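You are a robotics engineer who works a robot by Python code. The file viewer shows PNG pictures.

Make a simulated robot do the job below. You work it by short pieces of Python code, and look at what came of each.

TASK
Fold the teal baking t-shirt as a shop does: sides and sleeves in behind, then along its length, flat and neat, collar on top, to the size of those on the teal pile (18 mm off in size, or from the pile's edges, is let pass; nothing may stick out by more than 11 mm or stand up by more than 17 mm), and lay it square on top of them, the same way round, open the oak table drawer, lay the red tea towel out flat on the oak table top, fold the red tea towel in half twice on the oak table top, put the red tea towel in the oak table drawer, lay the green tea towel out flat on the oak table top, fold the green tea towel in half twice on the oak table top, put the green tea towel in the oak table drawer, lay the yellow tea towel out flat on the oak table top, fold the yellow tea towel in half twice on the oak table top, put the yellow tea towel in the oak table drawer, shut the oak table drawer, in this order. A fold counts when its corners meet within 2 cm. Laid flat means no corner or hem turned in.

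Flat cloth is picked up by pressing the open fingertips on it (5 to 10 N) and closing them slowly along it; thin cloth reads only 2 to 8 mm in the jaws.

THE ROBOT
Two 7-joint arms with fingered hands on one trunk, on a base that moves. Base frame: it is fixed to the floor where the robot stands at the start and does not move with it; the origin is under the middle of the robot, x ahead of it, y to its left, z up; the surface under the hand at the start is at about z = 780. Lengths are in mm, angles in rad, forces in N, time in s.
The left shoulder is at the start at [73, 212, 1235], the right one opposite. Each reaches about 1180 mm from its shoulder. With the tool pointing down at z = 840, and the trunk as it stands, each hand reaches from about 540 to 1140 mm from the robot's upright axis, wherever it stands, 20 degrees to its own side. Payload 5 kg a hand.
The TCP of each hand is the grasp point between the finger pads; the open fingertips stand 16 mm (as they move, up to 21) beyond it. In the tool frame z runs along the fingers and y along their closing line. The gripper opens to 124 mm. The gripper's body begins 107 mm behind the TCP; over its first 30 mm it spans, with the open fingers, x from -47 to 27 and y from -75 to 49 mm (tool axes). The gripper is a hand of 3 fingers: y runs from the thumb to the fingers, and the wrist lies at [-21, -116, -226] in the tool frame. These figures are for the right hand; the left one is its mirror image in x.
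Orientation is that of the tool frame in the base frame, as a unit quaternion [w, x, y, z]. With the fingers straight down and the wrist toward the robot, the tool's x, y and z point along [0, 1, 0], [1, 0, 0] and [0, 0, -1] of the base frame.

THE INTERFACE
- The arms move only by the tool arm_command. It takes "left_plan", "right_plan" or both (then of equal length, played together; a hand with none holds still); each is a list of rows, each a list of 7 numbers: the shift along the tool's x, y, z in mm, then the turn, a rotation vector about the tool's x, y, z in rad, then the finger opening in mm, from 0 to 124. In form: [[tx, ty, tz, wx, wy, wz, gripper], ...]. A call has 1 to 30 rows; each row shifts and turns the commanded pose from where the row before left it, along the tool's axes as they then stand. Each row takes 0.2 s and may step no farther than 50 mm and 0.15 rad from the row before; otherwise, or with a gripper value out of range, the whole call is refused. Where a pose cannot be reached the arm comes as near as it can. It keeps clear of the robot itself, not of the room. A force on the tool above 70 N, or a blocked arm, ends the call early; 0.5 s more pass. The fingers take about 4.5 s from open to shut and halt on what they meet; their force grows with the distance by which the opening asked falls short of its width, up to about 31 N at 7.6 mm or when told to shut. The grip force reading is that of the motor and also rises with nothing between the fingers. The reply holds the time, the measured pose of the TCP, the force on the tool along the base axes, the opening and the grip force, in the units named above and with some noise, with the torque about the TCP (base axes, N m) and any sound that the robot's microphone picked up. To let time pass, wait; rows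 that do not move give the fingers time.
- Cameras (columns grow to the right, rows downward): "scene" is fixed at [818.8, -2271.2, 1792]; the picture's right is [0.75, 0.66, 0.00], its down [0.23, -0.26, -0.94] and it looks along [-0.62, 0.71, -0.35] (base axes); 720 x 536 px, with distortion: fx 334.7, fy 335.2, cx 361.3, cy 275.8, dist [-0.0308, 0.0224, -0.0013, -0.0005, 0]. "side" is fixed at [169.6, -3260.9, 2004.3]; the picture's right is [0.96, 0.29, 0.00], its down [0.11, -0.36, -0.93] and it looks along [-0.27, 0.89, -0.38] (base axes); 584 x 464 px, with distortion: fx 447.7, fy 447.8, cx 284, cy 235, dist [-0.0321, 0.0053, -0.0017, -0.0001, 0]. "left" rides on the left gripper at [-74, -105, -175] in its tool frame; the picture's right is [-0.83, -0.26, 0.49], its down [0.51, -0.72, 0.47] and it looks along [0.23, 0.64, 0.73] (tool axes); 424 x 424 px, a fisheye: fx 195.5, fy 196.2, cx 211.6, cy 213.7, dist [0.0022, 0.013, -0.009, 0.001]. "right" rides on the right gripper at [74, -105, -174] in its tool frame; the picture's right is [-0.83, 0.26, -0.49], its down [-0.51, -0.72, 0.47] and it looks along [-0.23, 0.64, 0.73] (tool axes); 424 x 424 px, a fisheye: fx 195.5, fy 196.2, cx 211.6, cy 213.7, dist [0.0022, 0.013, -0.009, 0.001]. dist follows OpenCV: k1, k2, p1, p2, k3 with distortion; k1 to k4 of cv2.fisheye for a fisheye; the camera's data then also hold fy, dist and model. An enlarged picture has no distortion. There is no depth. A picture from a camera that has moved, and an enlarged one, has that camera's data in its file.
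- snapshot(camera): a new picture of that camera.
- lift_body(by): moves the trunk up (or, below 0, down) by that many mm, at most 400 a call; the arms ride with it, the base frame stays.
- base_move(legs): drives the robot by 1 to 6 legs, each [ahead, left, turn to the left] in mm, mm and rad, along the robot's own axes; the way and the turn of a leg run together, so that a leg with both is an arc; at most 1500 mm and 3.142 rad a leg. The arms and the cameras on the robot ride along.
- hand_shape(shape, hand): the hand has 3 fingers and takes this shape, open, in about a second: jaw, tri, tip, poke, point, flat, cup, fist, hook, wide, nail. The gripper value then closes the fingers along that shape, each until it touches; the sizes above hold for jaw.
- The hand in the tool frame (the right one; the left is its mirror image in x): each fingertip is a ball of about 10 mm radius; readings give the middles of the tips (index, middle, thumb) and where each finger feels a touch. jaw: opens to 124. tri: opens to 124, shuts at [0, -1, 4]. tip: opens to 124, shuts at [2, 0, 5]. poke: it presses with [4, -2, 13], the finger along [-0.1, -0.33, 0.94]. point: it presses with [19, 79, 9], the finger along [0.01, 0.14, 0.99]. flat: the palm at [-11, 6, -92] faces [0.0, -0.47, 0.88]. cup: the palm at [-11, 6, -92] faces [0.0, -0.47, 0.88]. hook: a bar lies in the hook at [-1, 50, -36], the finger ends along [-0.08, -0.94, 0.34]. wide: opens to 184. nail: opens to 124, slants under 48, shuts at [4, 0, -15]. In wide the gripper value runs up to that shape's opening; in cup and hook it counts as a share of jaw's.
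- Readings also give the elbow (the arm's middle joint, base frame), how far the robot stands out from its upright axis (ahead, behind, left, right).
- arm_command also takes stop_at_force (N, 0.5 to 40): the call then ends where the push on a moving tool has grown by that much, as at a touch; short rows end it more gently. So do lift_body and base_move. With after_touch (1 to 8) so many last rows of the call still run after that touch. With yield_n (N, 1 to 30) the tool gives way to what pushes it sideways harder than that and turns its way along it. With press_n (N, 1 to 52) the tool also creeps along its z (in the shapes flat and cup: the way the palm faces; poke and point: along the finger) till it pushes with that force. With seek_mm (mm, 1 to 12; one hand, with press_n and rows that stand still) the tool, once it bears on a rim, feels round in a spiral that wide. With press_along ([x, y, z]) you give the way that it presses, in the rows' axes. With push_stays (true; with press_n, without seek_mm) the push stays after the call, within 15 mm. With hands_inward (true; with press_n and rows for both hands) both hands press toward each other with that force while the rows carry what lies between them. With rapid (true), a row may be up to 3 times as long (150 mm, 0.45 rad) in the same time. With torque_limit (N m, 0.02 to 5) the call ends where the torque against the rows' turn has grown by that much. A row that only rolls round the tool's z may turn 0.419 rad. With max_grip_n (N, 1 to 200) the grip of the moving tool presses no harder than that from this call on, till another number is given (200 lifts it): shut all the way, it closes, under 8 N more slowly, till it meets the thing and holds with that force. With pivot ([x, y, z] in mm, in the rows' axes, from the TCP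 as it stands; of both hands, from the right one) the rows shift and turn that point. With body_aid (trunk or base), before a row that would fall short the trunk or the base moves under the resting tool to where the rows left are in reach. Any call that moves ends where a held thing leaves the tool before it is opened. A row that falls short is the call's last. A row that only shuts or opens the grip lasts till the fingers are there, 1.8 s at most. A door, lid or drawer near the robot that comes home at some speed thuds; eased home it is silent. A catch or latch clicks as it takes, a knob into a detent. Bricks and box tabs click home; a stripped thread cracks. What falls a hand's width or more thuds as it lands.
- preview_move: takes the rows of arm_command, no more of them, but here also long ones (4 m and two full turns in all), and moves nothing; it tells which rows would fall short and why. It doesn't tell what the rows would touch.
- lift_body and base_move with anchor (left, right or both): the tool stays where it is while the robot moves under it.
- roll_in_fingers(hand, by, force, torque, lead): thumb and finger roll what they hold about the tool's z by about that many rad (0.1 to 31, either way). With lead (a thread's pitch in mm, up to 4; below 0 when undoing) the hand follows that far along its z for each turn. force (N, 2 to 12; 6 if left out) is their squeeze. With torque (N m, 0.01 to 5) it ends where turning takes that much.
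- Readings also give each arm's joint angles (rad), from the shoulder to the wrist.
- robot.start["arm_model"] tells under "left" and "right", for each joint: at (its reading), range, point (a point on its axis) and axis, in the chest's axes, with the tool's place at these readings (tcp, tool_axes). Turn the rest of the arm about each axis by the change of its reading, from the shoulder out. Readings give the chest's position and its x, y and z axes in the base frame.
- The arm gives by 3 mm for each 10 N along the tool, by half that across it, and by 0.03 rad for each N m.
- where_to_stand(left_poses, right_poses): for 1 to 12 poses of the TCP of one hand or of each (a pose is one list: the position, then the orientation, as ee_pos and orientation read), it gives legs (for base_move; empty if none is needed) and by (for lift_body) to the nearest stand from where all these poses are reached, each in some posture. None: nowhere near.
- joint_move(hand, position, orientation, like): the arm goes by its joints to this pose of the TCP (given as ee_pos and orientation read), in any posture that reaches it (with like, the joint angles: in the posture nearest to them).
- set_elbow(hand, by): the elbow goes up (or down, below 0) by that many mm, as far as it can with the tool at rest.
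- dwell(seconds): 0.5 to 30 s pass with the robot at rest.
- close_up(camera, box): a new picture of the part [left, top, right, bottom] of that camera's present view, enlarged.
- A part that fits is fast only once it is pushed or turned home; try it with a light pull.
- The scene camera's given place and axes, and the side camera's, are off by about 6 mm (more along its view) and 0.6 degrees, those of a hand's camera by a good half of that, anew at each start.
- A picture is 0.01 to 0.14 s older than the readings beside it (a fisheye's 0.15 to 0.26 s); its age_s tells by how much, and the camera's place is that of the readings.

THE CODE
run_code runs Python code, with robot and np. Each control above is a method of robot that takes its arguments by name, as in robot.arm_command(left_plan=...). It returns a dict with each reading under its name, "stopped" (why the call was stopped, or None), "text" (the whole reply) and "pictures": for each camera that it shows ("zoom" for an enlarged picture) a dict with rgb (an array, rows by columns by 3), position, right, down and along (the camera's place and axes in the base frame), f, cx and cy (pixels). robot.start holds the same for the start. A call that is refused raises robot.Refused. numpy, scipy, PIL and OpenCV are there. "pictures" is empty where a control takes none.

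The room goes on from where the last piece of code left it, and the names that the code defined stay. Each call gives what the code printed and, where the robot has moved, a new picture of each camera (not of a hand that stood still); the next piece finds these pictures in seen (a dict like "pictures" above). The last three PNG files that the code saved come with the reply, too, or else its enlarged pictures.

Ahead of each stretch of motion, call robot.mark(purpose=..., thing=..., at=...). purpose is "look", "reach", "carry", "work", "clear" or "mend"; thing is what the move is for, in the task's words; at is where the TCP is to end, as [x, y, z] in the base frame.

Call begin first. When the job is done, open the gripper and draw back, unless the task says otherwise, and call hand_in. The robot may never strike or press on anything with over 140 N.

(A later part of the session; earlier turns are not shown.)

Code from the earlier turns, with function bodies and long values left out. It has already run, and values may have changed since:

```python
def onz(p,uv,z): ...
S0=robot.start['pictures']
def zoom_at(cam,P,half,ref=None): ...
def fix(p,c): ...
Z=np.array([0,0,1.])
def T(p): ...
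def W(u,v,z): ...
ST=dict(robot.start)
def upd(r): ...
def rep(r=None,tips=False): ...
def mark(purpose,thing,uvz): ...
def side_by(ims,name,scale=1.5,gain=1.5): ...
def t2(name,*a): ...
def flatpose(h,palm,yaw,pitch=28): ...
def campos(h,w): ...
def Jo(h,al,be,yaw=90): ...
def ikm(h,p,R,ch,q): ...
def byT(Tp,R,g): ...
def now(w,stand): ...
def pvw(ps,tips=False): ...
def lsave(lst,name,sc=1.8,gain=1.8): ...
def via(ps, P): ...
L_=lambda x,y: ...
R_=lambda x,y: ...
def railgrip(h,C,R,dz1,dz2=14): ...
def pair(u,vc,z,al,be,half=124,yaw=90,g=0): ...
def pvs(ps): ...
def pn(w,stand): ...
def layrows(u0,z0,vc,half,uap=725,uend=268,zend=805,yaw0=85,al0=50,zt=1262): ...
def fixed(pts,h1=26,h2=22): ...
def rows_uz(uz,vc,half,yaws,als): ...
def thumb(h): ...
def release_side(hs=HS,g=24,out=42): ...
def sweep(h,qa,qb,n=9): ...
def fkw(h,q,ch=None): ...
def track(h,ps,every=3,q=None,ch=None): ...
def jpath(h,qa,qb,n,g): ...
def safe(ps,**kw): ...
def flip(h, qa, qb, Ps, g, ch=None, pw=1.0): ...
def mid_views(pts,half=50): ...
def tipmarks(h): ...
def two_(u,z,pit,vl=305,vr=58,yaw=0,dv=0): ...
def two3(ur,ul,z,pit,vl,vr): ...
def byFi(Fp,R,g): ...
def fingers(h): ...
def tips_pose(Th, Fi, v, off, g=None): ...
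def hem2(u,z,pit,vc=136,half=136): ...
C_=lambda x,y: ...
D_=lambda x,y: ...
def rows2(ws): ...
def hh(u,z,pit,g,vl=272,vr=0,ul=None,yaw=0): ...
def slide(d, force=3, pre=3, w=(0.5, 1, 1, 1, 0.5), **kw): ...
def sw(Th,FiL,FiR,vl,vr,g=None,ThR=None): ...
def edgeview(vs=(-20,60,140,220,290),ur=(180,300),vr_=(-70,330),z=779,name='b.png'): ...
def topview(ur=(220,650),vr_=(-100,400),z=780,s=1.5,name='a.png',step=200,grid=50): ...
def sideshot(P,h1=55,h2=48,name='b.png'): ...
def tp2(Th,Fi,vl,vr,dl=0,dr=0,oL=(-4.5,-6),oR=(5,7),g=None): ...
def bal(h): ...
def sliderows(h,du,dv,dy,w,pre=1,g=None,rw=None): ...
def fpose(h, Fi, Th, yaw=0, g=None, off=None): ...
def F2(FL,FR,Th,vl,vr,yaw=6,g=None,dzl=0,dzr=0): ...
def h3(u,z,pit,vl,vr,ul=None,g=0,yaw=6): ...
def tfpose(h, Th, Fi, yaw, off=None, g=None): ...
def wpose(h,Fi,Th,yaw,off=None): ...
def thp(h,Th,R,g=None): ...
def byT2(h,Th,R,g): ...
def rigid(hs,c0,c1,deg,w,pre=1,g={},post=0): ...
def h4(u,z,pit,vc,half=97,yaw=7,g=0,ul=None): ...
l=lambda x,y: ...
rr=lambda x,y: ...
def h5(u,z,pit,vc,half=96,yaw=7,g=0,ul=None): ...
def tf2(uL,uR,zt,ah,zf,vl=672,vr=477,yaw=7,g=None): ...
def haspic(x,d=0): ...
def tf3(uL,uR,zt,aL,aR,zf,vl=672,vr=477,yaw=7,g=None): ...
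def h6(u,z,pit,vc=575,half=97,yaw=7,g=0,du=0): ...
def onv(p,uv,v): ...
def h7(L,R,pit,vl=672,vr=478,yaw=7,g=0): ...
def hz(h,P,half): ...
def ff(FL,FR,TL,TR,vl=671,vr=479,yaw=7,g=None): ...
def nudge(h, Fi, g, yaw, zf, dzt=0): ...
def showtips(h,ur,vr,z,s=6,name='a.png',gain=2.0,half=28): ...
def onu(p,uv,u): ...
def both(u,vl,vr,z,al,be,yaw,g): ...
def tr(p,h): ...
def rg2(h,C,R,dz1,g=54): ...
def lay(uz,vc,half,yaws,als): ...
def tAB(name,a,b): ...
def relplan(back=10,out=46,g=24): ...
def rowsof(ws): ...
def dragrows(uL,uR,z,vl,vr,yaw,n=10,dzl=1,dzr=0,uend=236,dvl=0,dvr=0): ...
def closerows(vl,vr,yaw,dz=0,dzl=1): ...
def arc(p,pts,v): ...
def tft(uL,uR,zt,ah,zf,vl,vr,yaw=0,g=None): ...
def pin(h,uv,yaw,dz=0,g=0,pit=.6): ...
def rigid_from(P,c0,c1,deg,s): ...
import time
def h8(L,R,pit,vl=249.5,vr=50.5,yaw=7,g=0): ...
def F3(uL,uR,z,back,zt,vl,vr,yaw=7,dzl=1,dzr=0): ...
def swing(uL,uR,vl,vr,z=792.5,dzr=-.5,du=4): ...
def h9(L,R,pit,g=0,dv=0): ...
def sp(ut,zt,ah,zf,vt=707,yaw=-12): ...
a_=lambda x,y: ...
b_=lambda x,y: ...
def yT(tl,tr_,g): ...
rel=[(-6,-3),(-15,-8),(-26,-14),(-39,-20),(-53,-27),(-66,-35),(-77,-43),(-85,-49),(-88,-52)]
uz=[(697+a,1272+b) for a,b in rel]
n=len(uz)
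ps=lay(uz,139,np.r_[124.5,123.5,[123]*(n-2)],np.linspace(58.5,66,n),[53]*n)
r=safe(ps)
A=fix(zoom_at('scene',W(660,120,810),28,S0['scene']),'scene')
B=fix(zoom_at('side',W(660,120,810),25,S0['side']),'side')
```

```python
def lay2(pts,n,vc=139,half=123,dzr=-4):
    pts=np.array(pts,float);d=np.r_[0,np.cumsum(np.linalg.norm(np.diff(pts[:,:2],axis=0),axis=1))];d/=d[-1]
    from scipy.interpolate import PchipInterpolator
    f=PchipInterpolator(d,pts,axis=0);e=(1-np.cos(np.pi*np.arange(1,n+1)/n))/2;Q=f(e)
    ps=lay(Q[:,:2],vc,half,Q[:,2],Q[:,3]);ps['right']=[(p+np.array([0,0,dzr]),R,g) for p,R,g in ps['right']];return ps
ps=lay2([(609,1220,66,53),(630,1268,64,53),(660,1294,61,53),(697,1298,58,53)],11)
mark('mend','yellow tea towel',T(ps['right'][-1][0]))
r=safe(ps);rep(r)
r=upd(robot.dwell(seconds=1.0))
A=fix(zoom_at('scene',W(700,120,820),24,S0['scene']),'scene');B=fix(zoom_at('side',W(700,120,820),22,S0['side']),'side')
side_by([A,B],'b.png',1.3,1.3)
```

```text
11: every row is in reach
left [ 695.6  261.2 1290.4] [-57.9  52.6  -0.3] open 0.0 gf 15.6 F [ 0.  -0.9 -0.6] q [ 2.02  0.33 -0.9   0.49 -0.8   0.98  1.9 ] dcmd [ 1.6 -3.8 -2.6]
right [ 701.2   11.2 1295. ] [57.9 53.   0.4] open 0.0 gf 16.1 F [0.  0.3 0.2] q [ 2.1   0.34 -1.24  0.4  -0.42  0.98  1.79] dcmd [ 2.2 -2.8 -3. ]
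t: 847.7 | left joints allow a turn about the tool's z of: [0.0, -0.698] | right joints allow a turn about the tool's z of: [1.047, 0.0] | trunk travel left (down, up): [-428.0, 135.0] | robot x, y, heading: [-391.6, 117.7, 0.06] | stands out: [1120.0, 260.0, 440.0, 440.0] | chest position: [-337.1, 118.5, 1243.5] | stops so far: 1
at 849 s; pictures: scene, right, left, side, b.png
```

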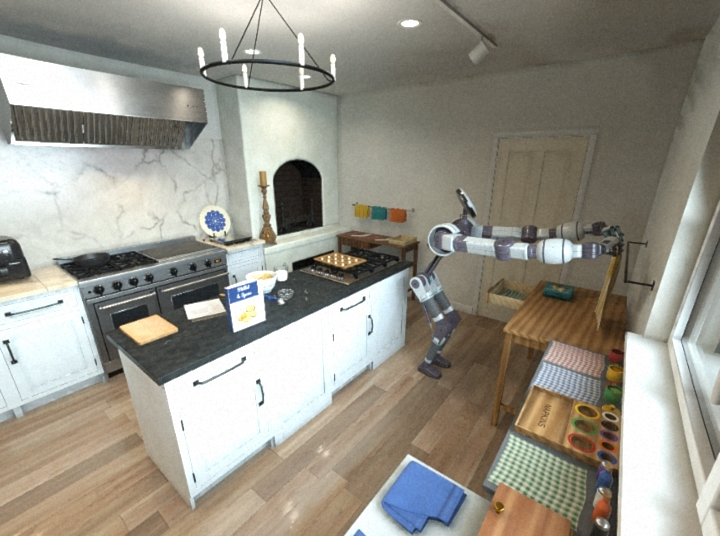

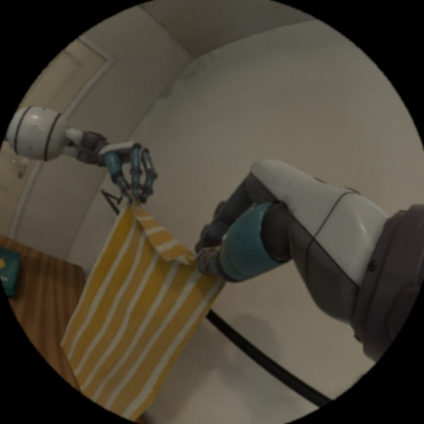

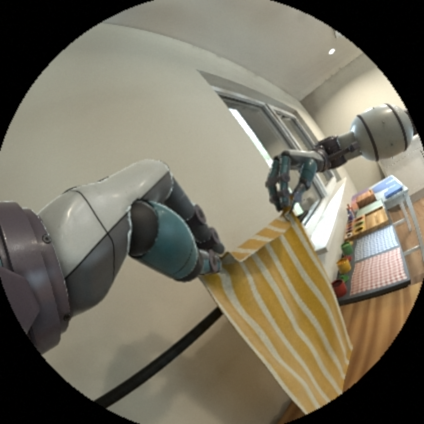

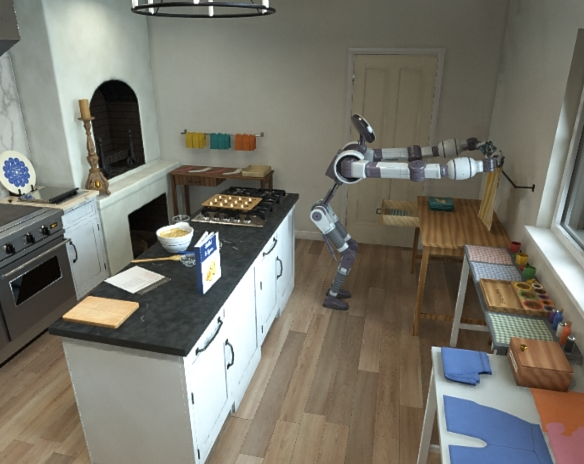

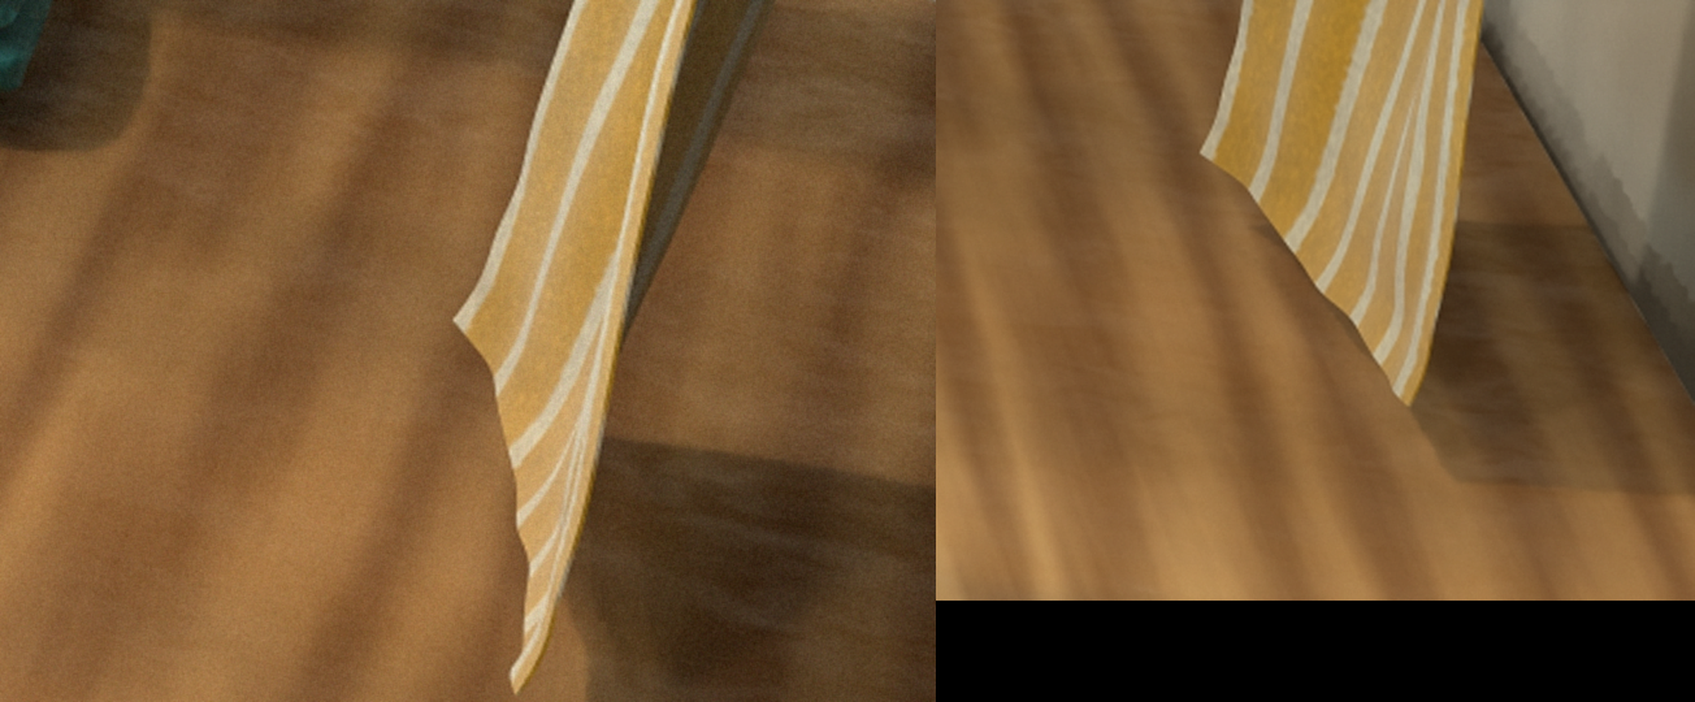

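```python
import linecache
A=fix(zoom_at('scene',W(700,130,800)+np.array([0,-10,0]),16,S0['scene']),'scene');B=fix(zoom_at('side',W(700,130,800),14,S0['side']),'side')
side_by([A,B],'b.png',1.3,1.5)
Lp=hz('left',(700,100,800),40);Rp=hz('right',(700,180,800),40)
lsave([Lp,Rp],'a.png',1.8,1.8)
```

```text
at 852 s; pictures: b.png, a.png
```

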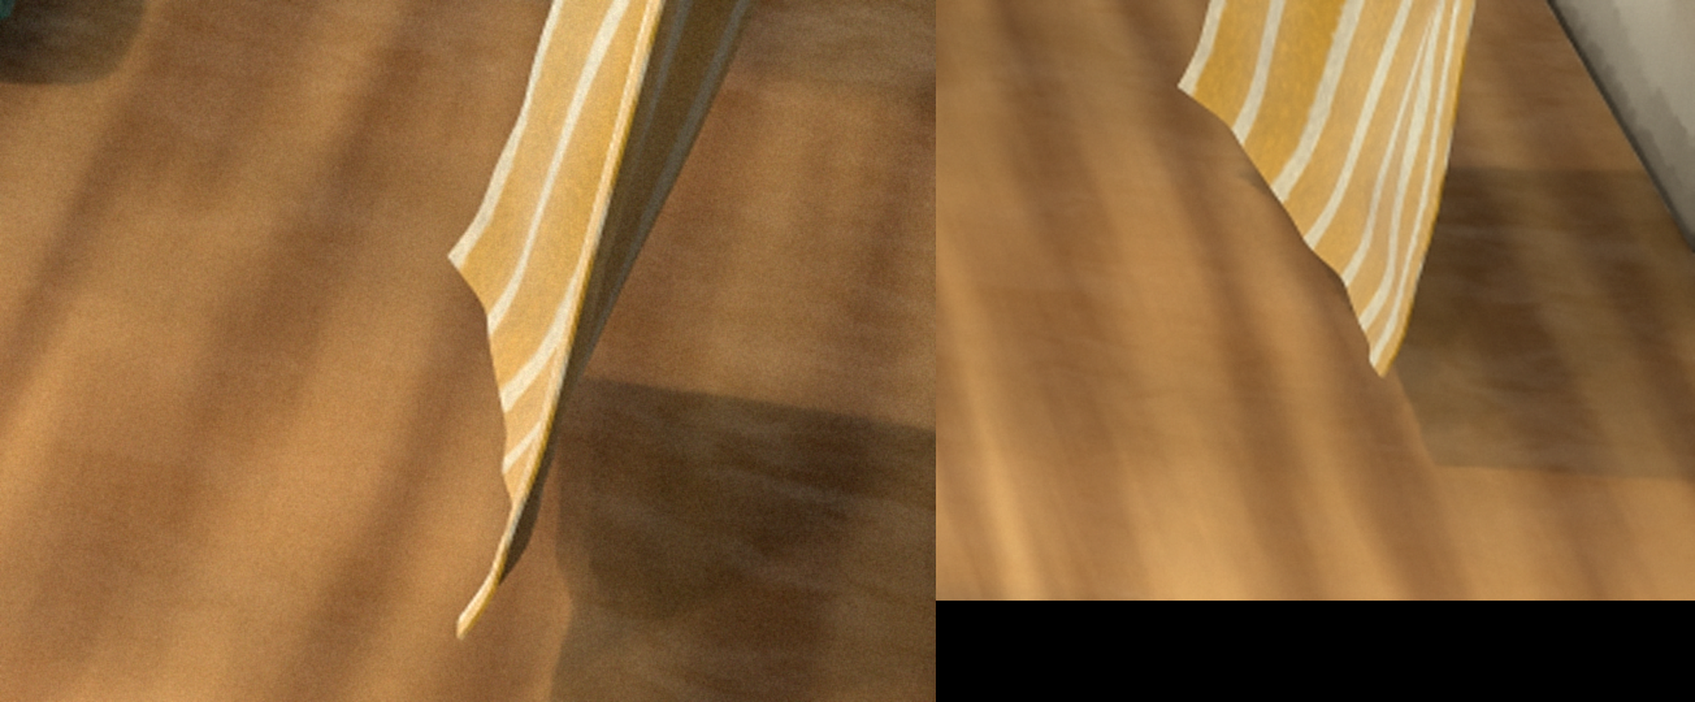

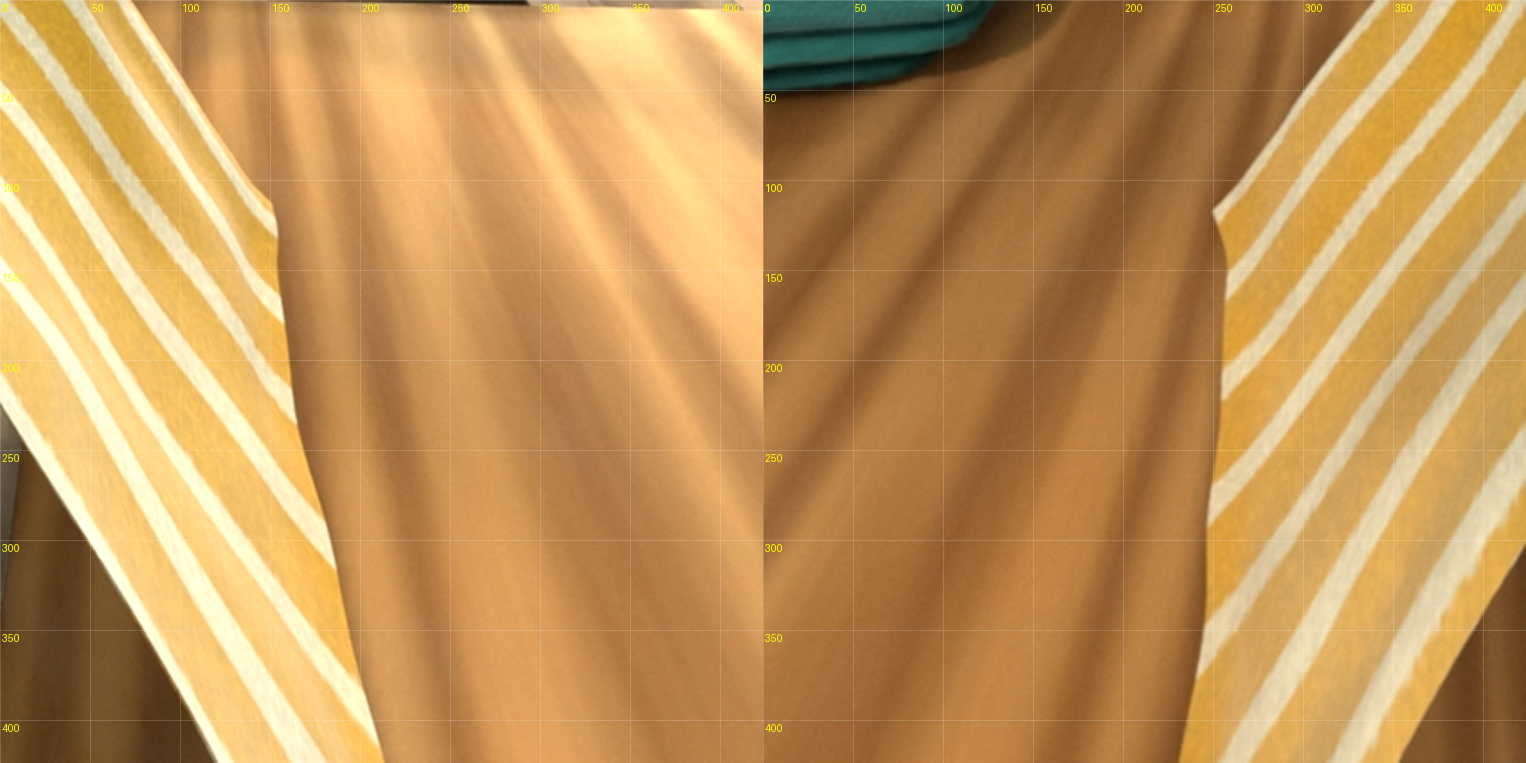

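```python
for n_,a,b in [('L',(448,257),(1178,86)),('s1',(490,324),(1238,135)),('s2',(503,404),(1277,193)),('s3',(504,466),(1309,243)),('s4',(514,500),(1345,284)),('R',(461,639),(1383,377))]: tAB(n_,a,b)
print([onv(A,(x/1.3,y/1.3),190)[[0,2]].round(0).tolist() for x,y in [(503,404),(530,378),(547,355),(560,325),(572,295)]])
print([onv(B,((x-936)/1.3,y/1.3),190)[[0,2]].round(0).tolist() for x,y in [(1277,193),(1294,176),(1307,158),(1320,115),(1335,60),(1351,2)]])
Lt=tr(Lp,'left');Rt=tr(Rp,'right')
t2('s2 hand',(Lt,(205,395)),(Rt,(255,213)));t2('s3 hand',(Lt,(184,305)),(Rt,(248,281)));t2('s4 hand',(Lt,(163,228)),(Rt,(243,362)))
rep()
```

```text
L [664.4 291.  812.8] [0.0, 0.0]
s1 [680.2 243.8 810.5] [0.3, 0.3]
s2 [688.7 196.7 803.2] [0.4, 0.4]
s3 [692.9 147.3 801.6] [0.0, 0.0]
s4 [698.1 104.3 805. ] [3.4, 3.4]
R [692.7 -13.2 808.5] [0.1, 0.1]
[[689.0, 805.0], [694.0, 816.0], [697.0, 825.0], [698.0, 836.0], [699.0, 847.0]]
[[687.0, 806.0], [692.0, 813.0], [696.0, 821.0], [698.0, 839.0], [699.0, 862.0], [702.0, 886.0]]
s2 hand [689.5 192.1 797.9] [2.5, 2.5]
s3 hand [694.7 144.1 792.2] [2.5, 2.5]
s4 hand [699.9  94.3 794.1] [2.0, 2.0]
left [ 695.4  261.7 1290.3] [-57.8  52.6  -0.1] open 0.0 gf 15.8 F [ 0.2 -1.1 -0.4] q [ 2.02  0.33 -0.9   0.49 -0.8   0.98  1.9 ] dcmd [ 1.4 -3.3 -2.7]
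right [ 701.2   11.3 1295. ] [57.7 53.   0.5] open 0.0 gf 16.0 F [-0.1  0.4  0. ] q [ 2.1   0.34 -1.24  0.4  -0.42  0.98  1.79] dcmd [ 2.2 -2.7 -3. ]
at 852 s; pictures: none, as the robot has not moved
```

```python
ps=lay2([(697,1298,58,53),(701,1289,57.5,53),(704,1279.5,57,53)],6,dzr=-3)
mark('mend','yellow tea towel',T(ps['right'][-1][0]))
r=safe(ps);rep(r)
time.sleep(1.5)
A=fix(zoom_at('scene',W(700,130,785)+np.array([0,-10,0]),16,S0['scene']),'scene');B=fix(zoom_at('side',W(700,130,785),14,S0['side']),'side')
side_by([A,B],'b.png',1.3,1.5)
Lp=hz('left',(695,140,782),16);Rp=hz('right',(695,140,782),16)
lsave([Lp,Rp],'a.png',1.8,1.8)
```

```text
6: every row is in reach
left [ 702.8  262.1 1272.4] [-56.9  52.8  -0.3] open 0.0 gf 15.6 F [ 0.  -1.4 -0.3] q [ 2.    0.32 -0.9   0.47 -0.8   0.97  1.86] dcmd [ 1.8 -2.9 -2.1]
right [ 708.1   11.3 1277.8] [56.6 53.1  0.5] open 0.0 gf 16.1 F [0.  0.6 0.3] q [ 2.09  0.34 -1.24  0.4  -0.42  0.96  1.77] dcmd [ 2.1 -2.7 -2.7]
t: 853.9 | left joints allow a turn about the tool's z of: [0.0, -0.698] | right joints allow a turn about the tool's z of: [1.047, 0.0] | trunk travel left (down, up): [-428.0, 135.0] | robot x, y, heading: [-391.7, 117.8, 0.06] | stands out: [1130.0, 260.0, 440.0, 440.0] | chest position: [-337.2, 118.7, 1243.5] | stops so far: 1
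at 855 s; pictures: scene, right, left, side, b.png, a.png
```

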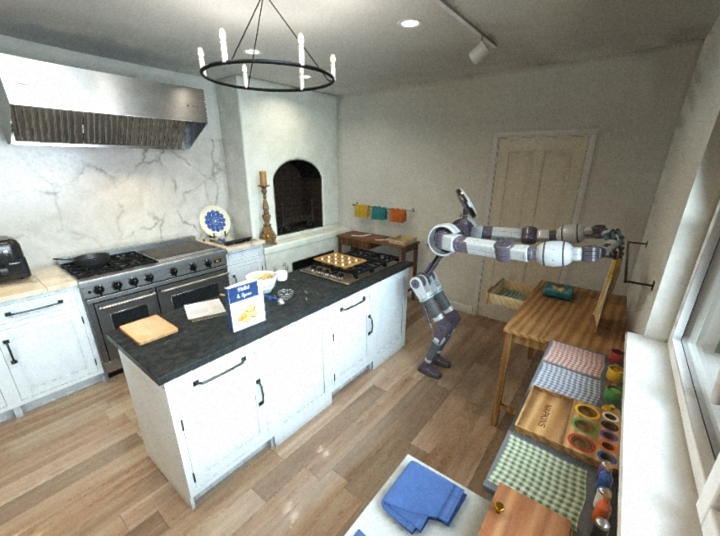

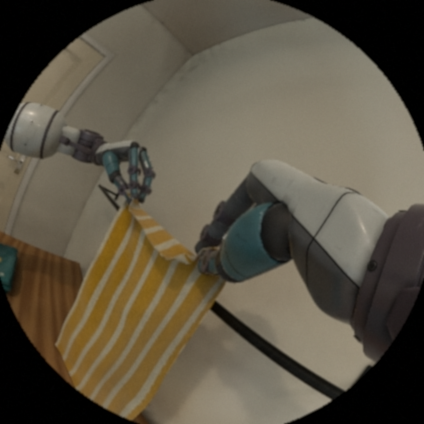

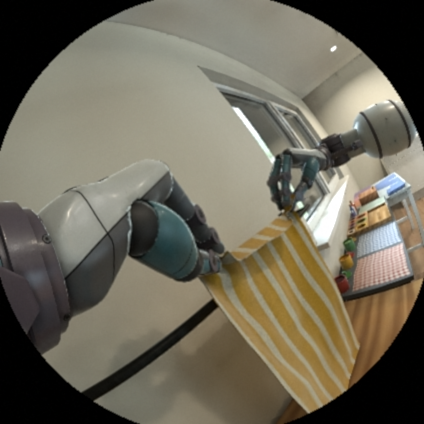

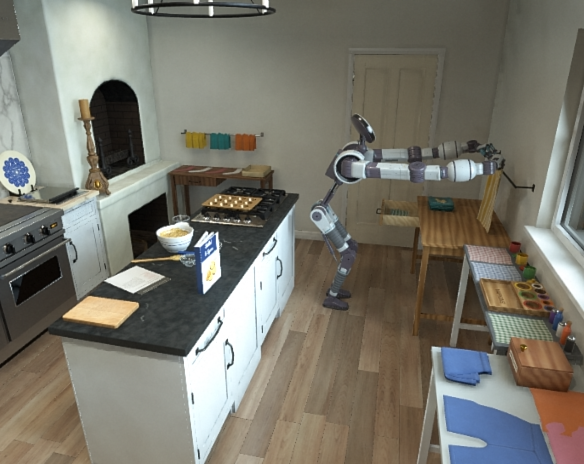

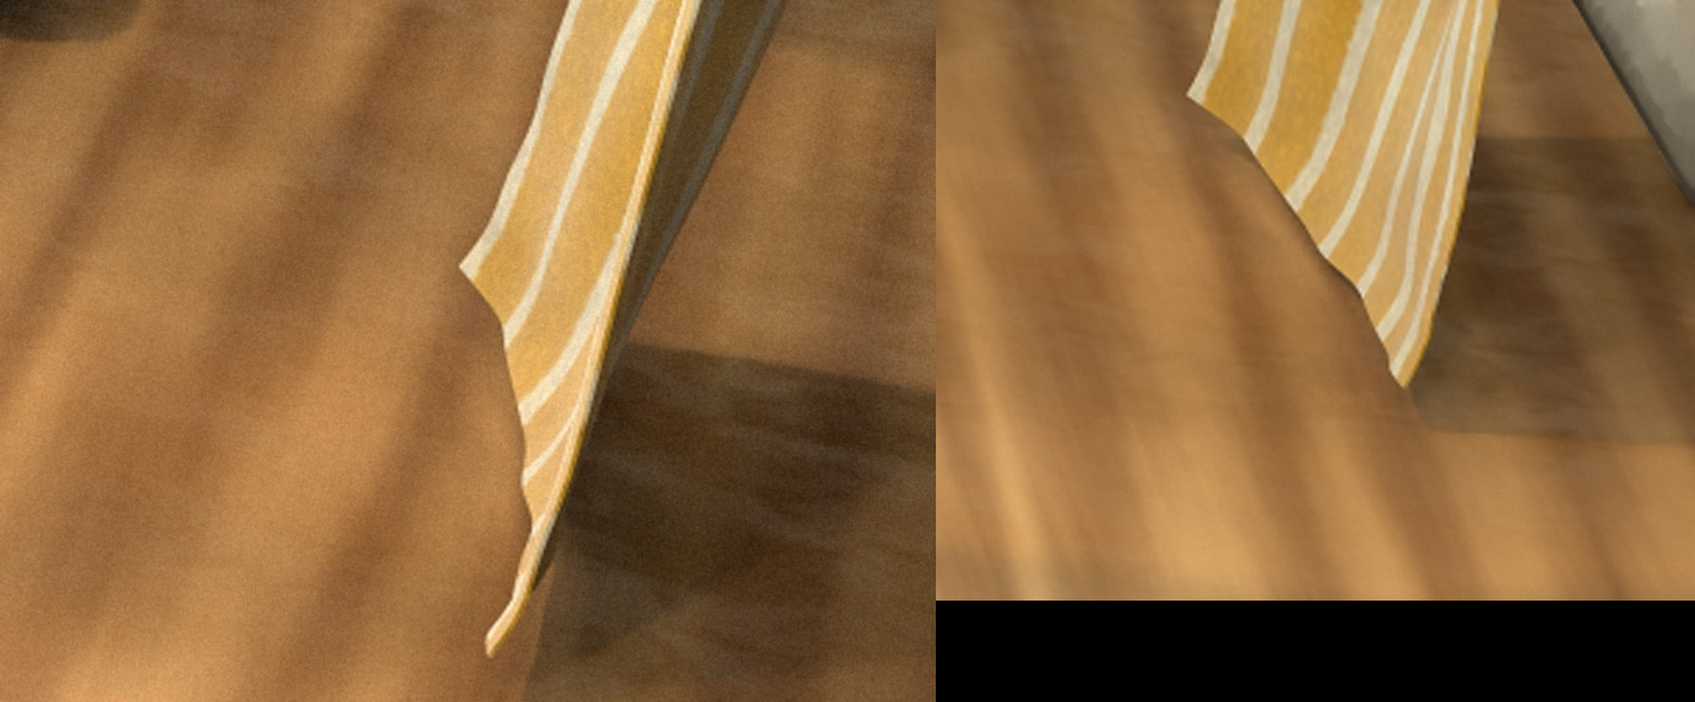

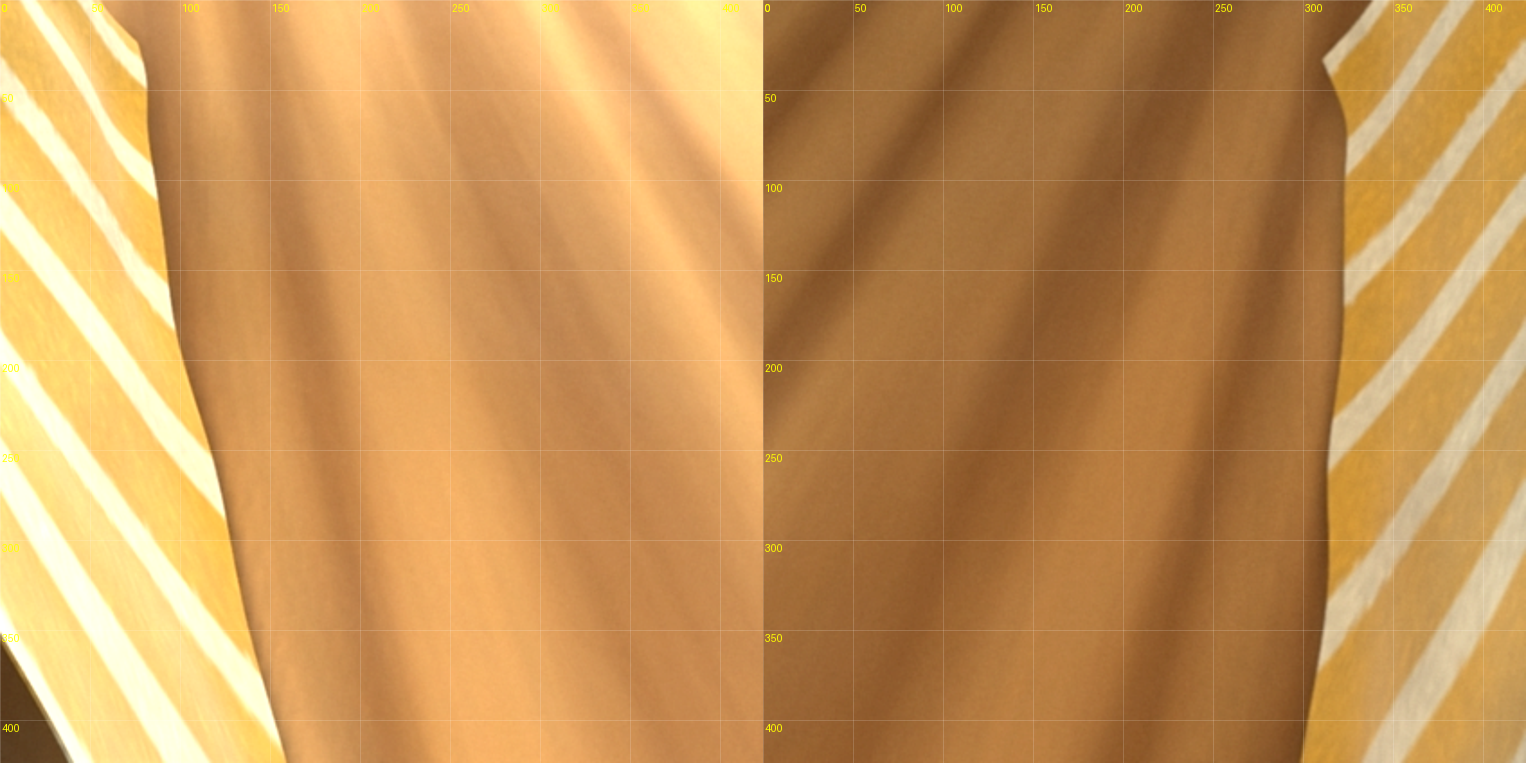

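```python
for n_,a,b in [('L',(459,266),(1186,96)),('s1',(505,340),(1249,145)),('s2',(520,419),(1290,203)),('s3',(523,483),(1324,254)),('R',(490,658),(1404,388))]: tAB(n_,a,b)
Lt=tr(Lp,'left');Rt=tr(Rp,'right')
t2('s2 hand',(Lt,(153,403)),(Rt,(323,159)));t2('s3 hand',(Lt,(122,270)),(Rt,(315,248)));t2('s4 hand',(Lt,(95,168)),(Rt,(311,352)))
print('shadow of R corner on table',T(onz(B,((1418-936)/1.3,431/1.3),778)).round(1))
```

```text
L [667.9 289.1 794.8] [0.5, 0.5]
s1 [684.9 241.5 791.9] [0.2, 0.2]
s2 [693.9 193.5 785.6] [0.6, 0.6]
s3 [698.6 143.2 784.1] [0.2, 0.2]
R [700.6 -15.2 791.3] [0.0, 0.0]
s2 hand [696.9 192.6 774.6] [2.8, 2.8]
s3 hand [700.4 141.4 775.7] [2.5, 2.5]
s4 hand [704.7  91.2 780.8] [2.2, 2.2]
shadow of R corner on table [706.2 -23.3 778. ]
at 855 s; pictures: none, as the robot has not moved
```

```python
uz=[(702,1277.5),(697,1275.8),(689,1274.5),(680,1273.4),(671,1272.3),(662,1271.2),(653,1270.1),(645,1269.1),(640,1268.5)];n=len(uz)
ps=lay(uz,139,123,np.linspace(57,62,n),[53]*n);ps['right']=[(p-3*Z,R,g) for p,R,g in ps['right']]
mark('mend','yellow tea towel',T(ps['right'][-1][0]))
r=safe(ps);rep(r)
A=fix(zoom_at('scene',W(665,130,795)+np.array([0,-10,0]),17,S0['scene']),'scene');B=fix(zoom_at('side',W(665,130,795),15,S0['side']),'side')
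side_by([A,B],'b.png',1.3,1.5)
Lp=hz('left',(665,140,782),22);Rp=hz('right',(665,140,782),22)
lsave([Lp,Rp],'a.png',1.8,1.8)
```

```text
9: every row is in reach
left [ 638.   263.  1262.1] [-62.   52.9  -0.1] open 0.0 gf 16.2 F [-0.1 -0.4 -0.7] q [ 1.88  0.5  -0.9   0.85 -0.78  0.91  1.98] dcmd [ 1.  -2.  -1.4]
right [ 643.5   11.2 1267.2] [61.5 52.9  0.3] open 0.0 gf 15.5 F [0.  0.4 0.3] q [ 2.03  0.55 -1.27  0.83 -0.39  0.84  1.84] dcmd [ 1.5 -2.8 -2.3]
t: 857.0 | left joints allow a turn about the tool's z of: [0.349, -0.698] | right joints allow a turn about the tool's z of: [1.222, -0.349] | trunk travel left (down, up): [-428.0, 135.0] | robot x, y, heading: [-391.7, 117.8, 0.06] | stands out: [1060.0, 260.0, 500.0, 520.0] | chest position: [-337.5, 118.7, 1243.3] | stops so far: 1
at 858 s; pictures: scene, right, left, side, b.png, a.png
```

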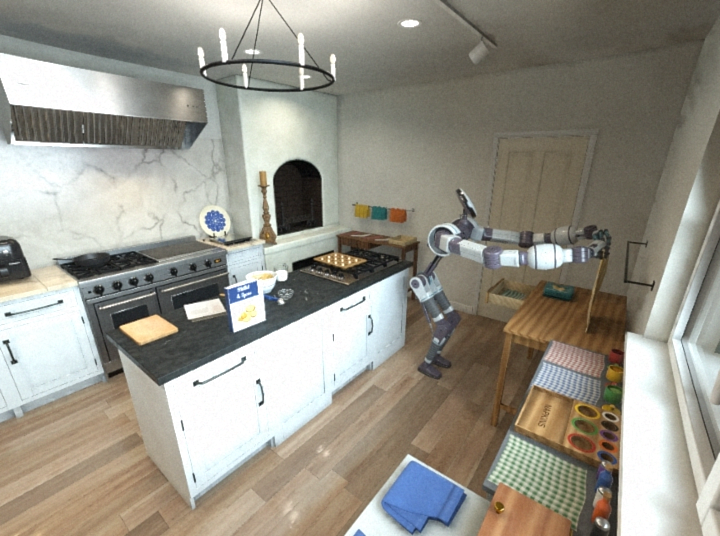

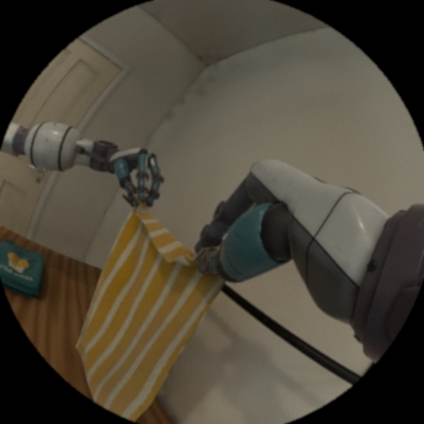

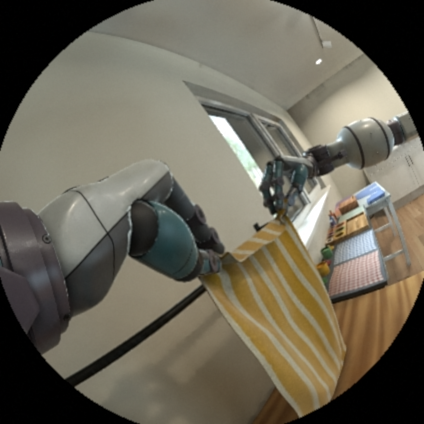

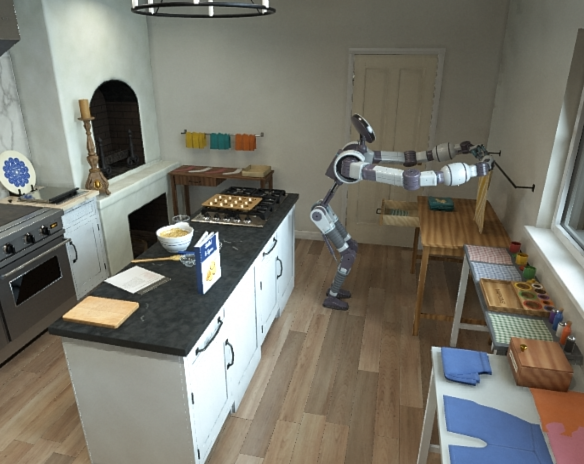

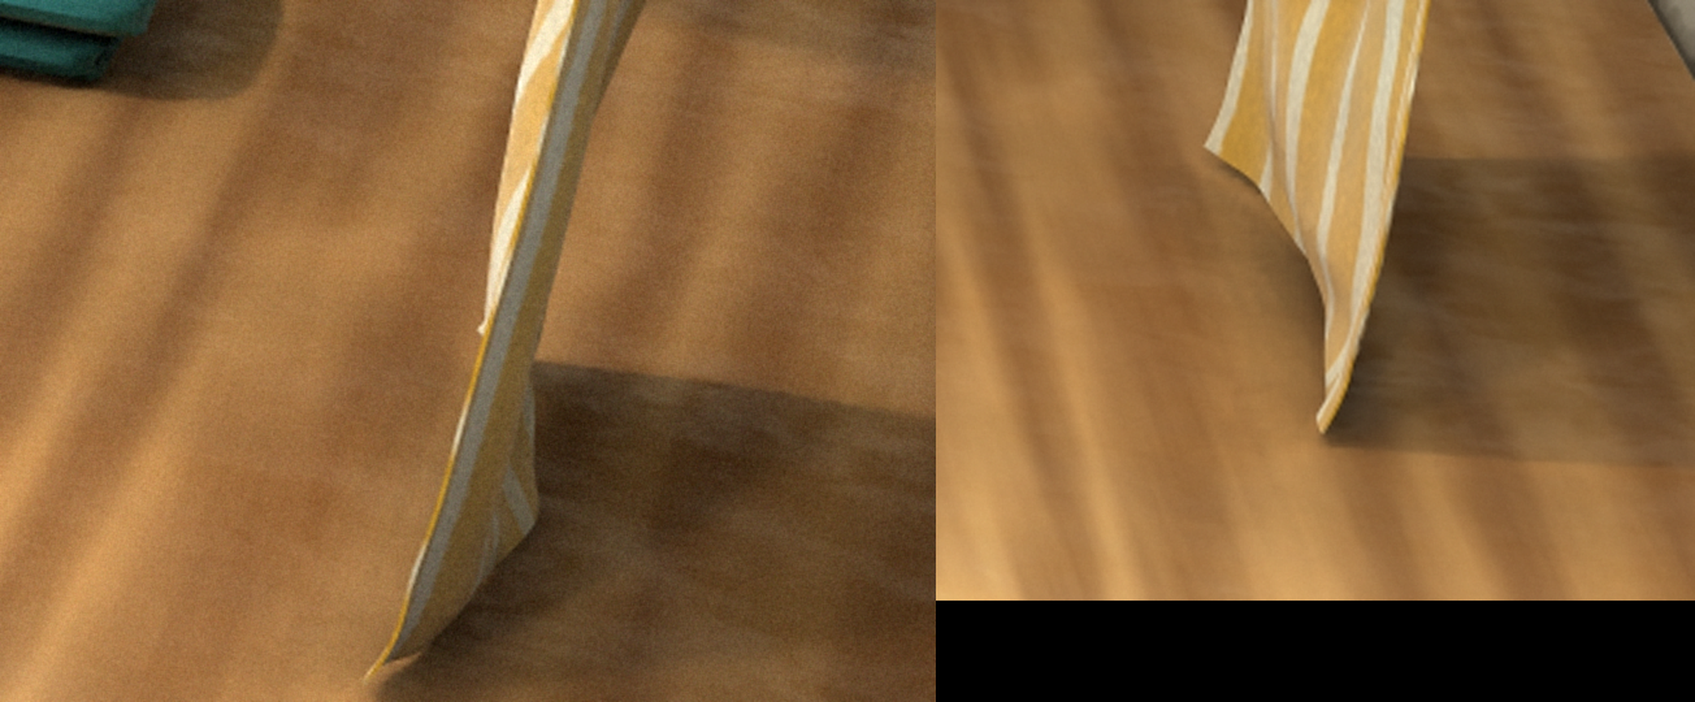

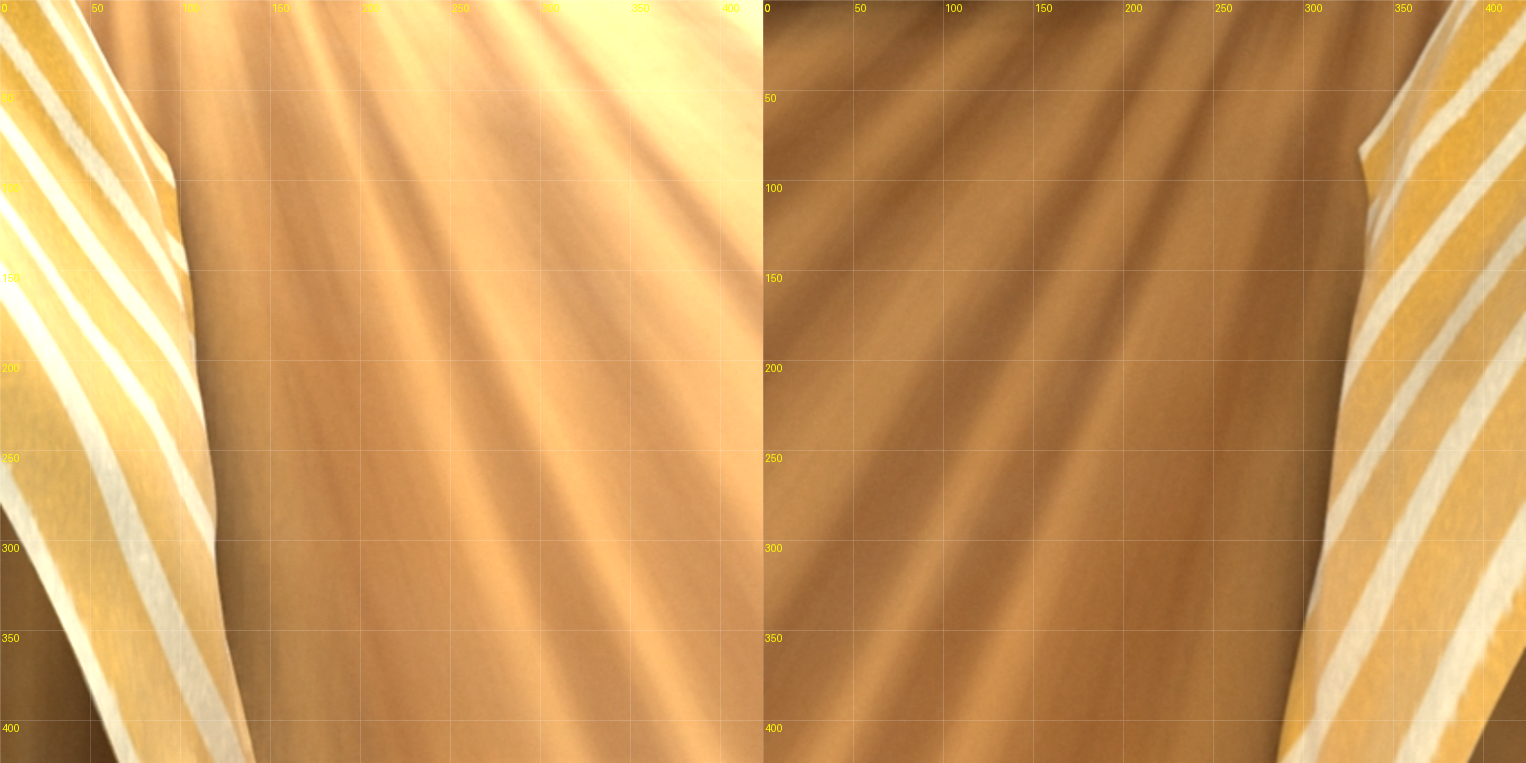

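```python
tAB('L',(478,329),(1204,146));tAB('R',(364,681),(1324,434))
print('mid hem',T(onz(A,(538/1.3,515/1.3),779)).round(),T(onz(A,(533/1.3,400/1.3),779)).round())
print([onv(A,(x/1.3,y/1.3),-14)[[0,2]].round(0).tolist() for x,y in [(364,681),(385,655),(400,625),(415,575),(440,505)]])
```

```text
L [640.1 285.7 786. ] [0.6, 0.6]
R [639.  -29.2 786.8] [1.3, 1.3]
mid hem [669. 155. 779.] [660. 253. 779.]
[[638.0, 782.0], [642.0, 792.0], [644.0, 803.0], [644.0, 820.0], [646.0, 844.0]]
at 858 s; pictures: none, as the robot has not moved
```

```python
uz=[(636,1267.5),(628,1265.8),(619,1263.9),(610,1261.9),(601,1259.7),(594,1257.5),(590,1256)];n=len(uz)
ps=lay(uz,139,123,np.linspace(62.5,66,n),np.linspace(53,51,n));ps['right']=[(p-3*Z,R,g) for p,R,g in ps['right']]
mark('mend','yellow tea towel',T(ps['right'][-1][0]))
r=safe(ps);rep(r)
A=fix(zoom_at('scene',W(630,130,795)+np.array([0,-10,0]),18,S0['scene']),'scene');B=fix(zoom_at('side',W(630,130,795),16,S0['side']),'side')
side_by([A,B],'b.png',1.3,1.5)
```

```text
7: every row is in reach
left [ 588.4  261.9 1249.2] [-65.6  50.9  -0.4] open 0.0 gf 15.4 F [ 0.3 -0.6 -0.7] q [ 1.84  0.59 -0.92  1.03 -0.78  0.92  2.05] dcmd [ 1.4 -3.1 -1.8]
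right [ 594.    10.3 1255.1] [65.5 51.2  0.4] open 0.0 gf 16.3 F [ 0.2 -0.3  0.1] q [ 2.01  0.65 -1.28  1.01 -0.4   0.84  1.87] dcmd [ 2.  -3.7 -1.9]
t: 859.8 | left joints allow a turn about the tool's z of: [0.698, -0.698] | right joints allow a turn about the tool's z of: [1.222, -0.698] | trunk travel left (down, up): [-428.0, 135.0] | robot x, y, heading: [-391.6, 117.8, 0.06] | stands out: [1010.0, 260.0, 540.0, 560.0] | chest position: [-337.3, 118.6, 1243.3] | stops so far: 1
at 860 s; pictures: scene, right, left, side, b.png
```

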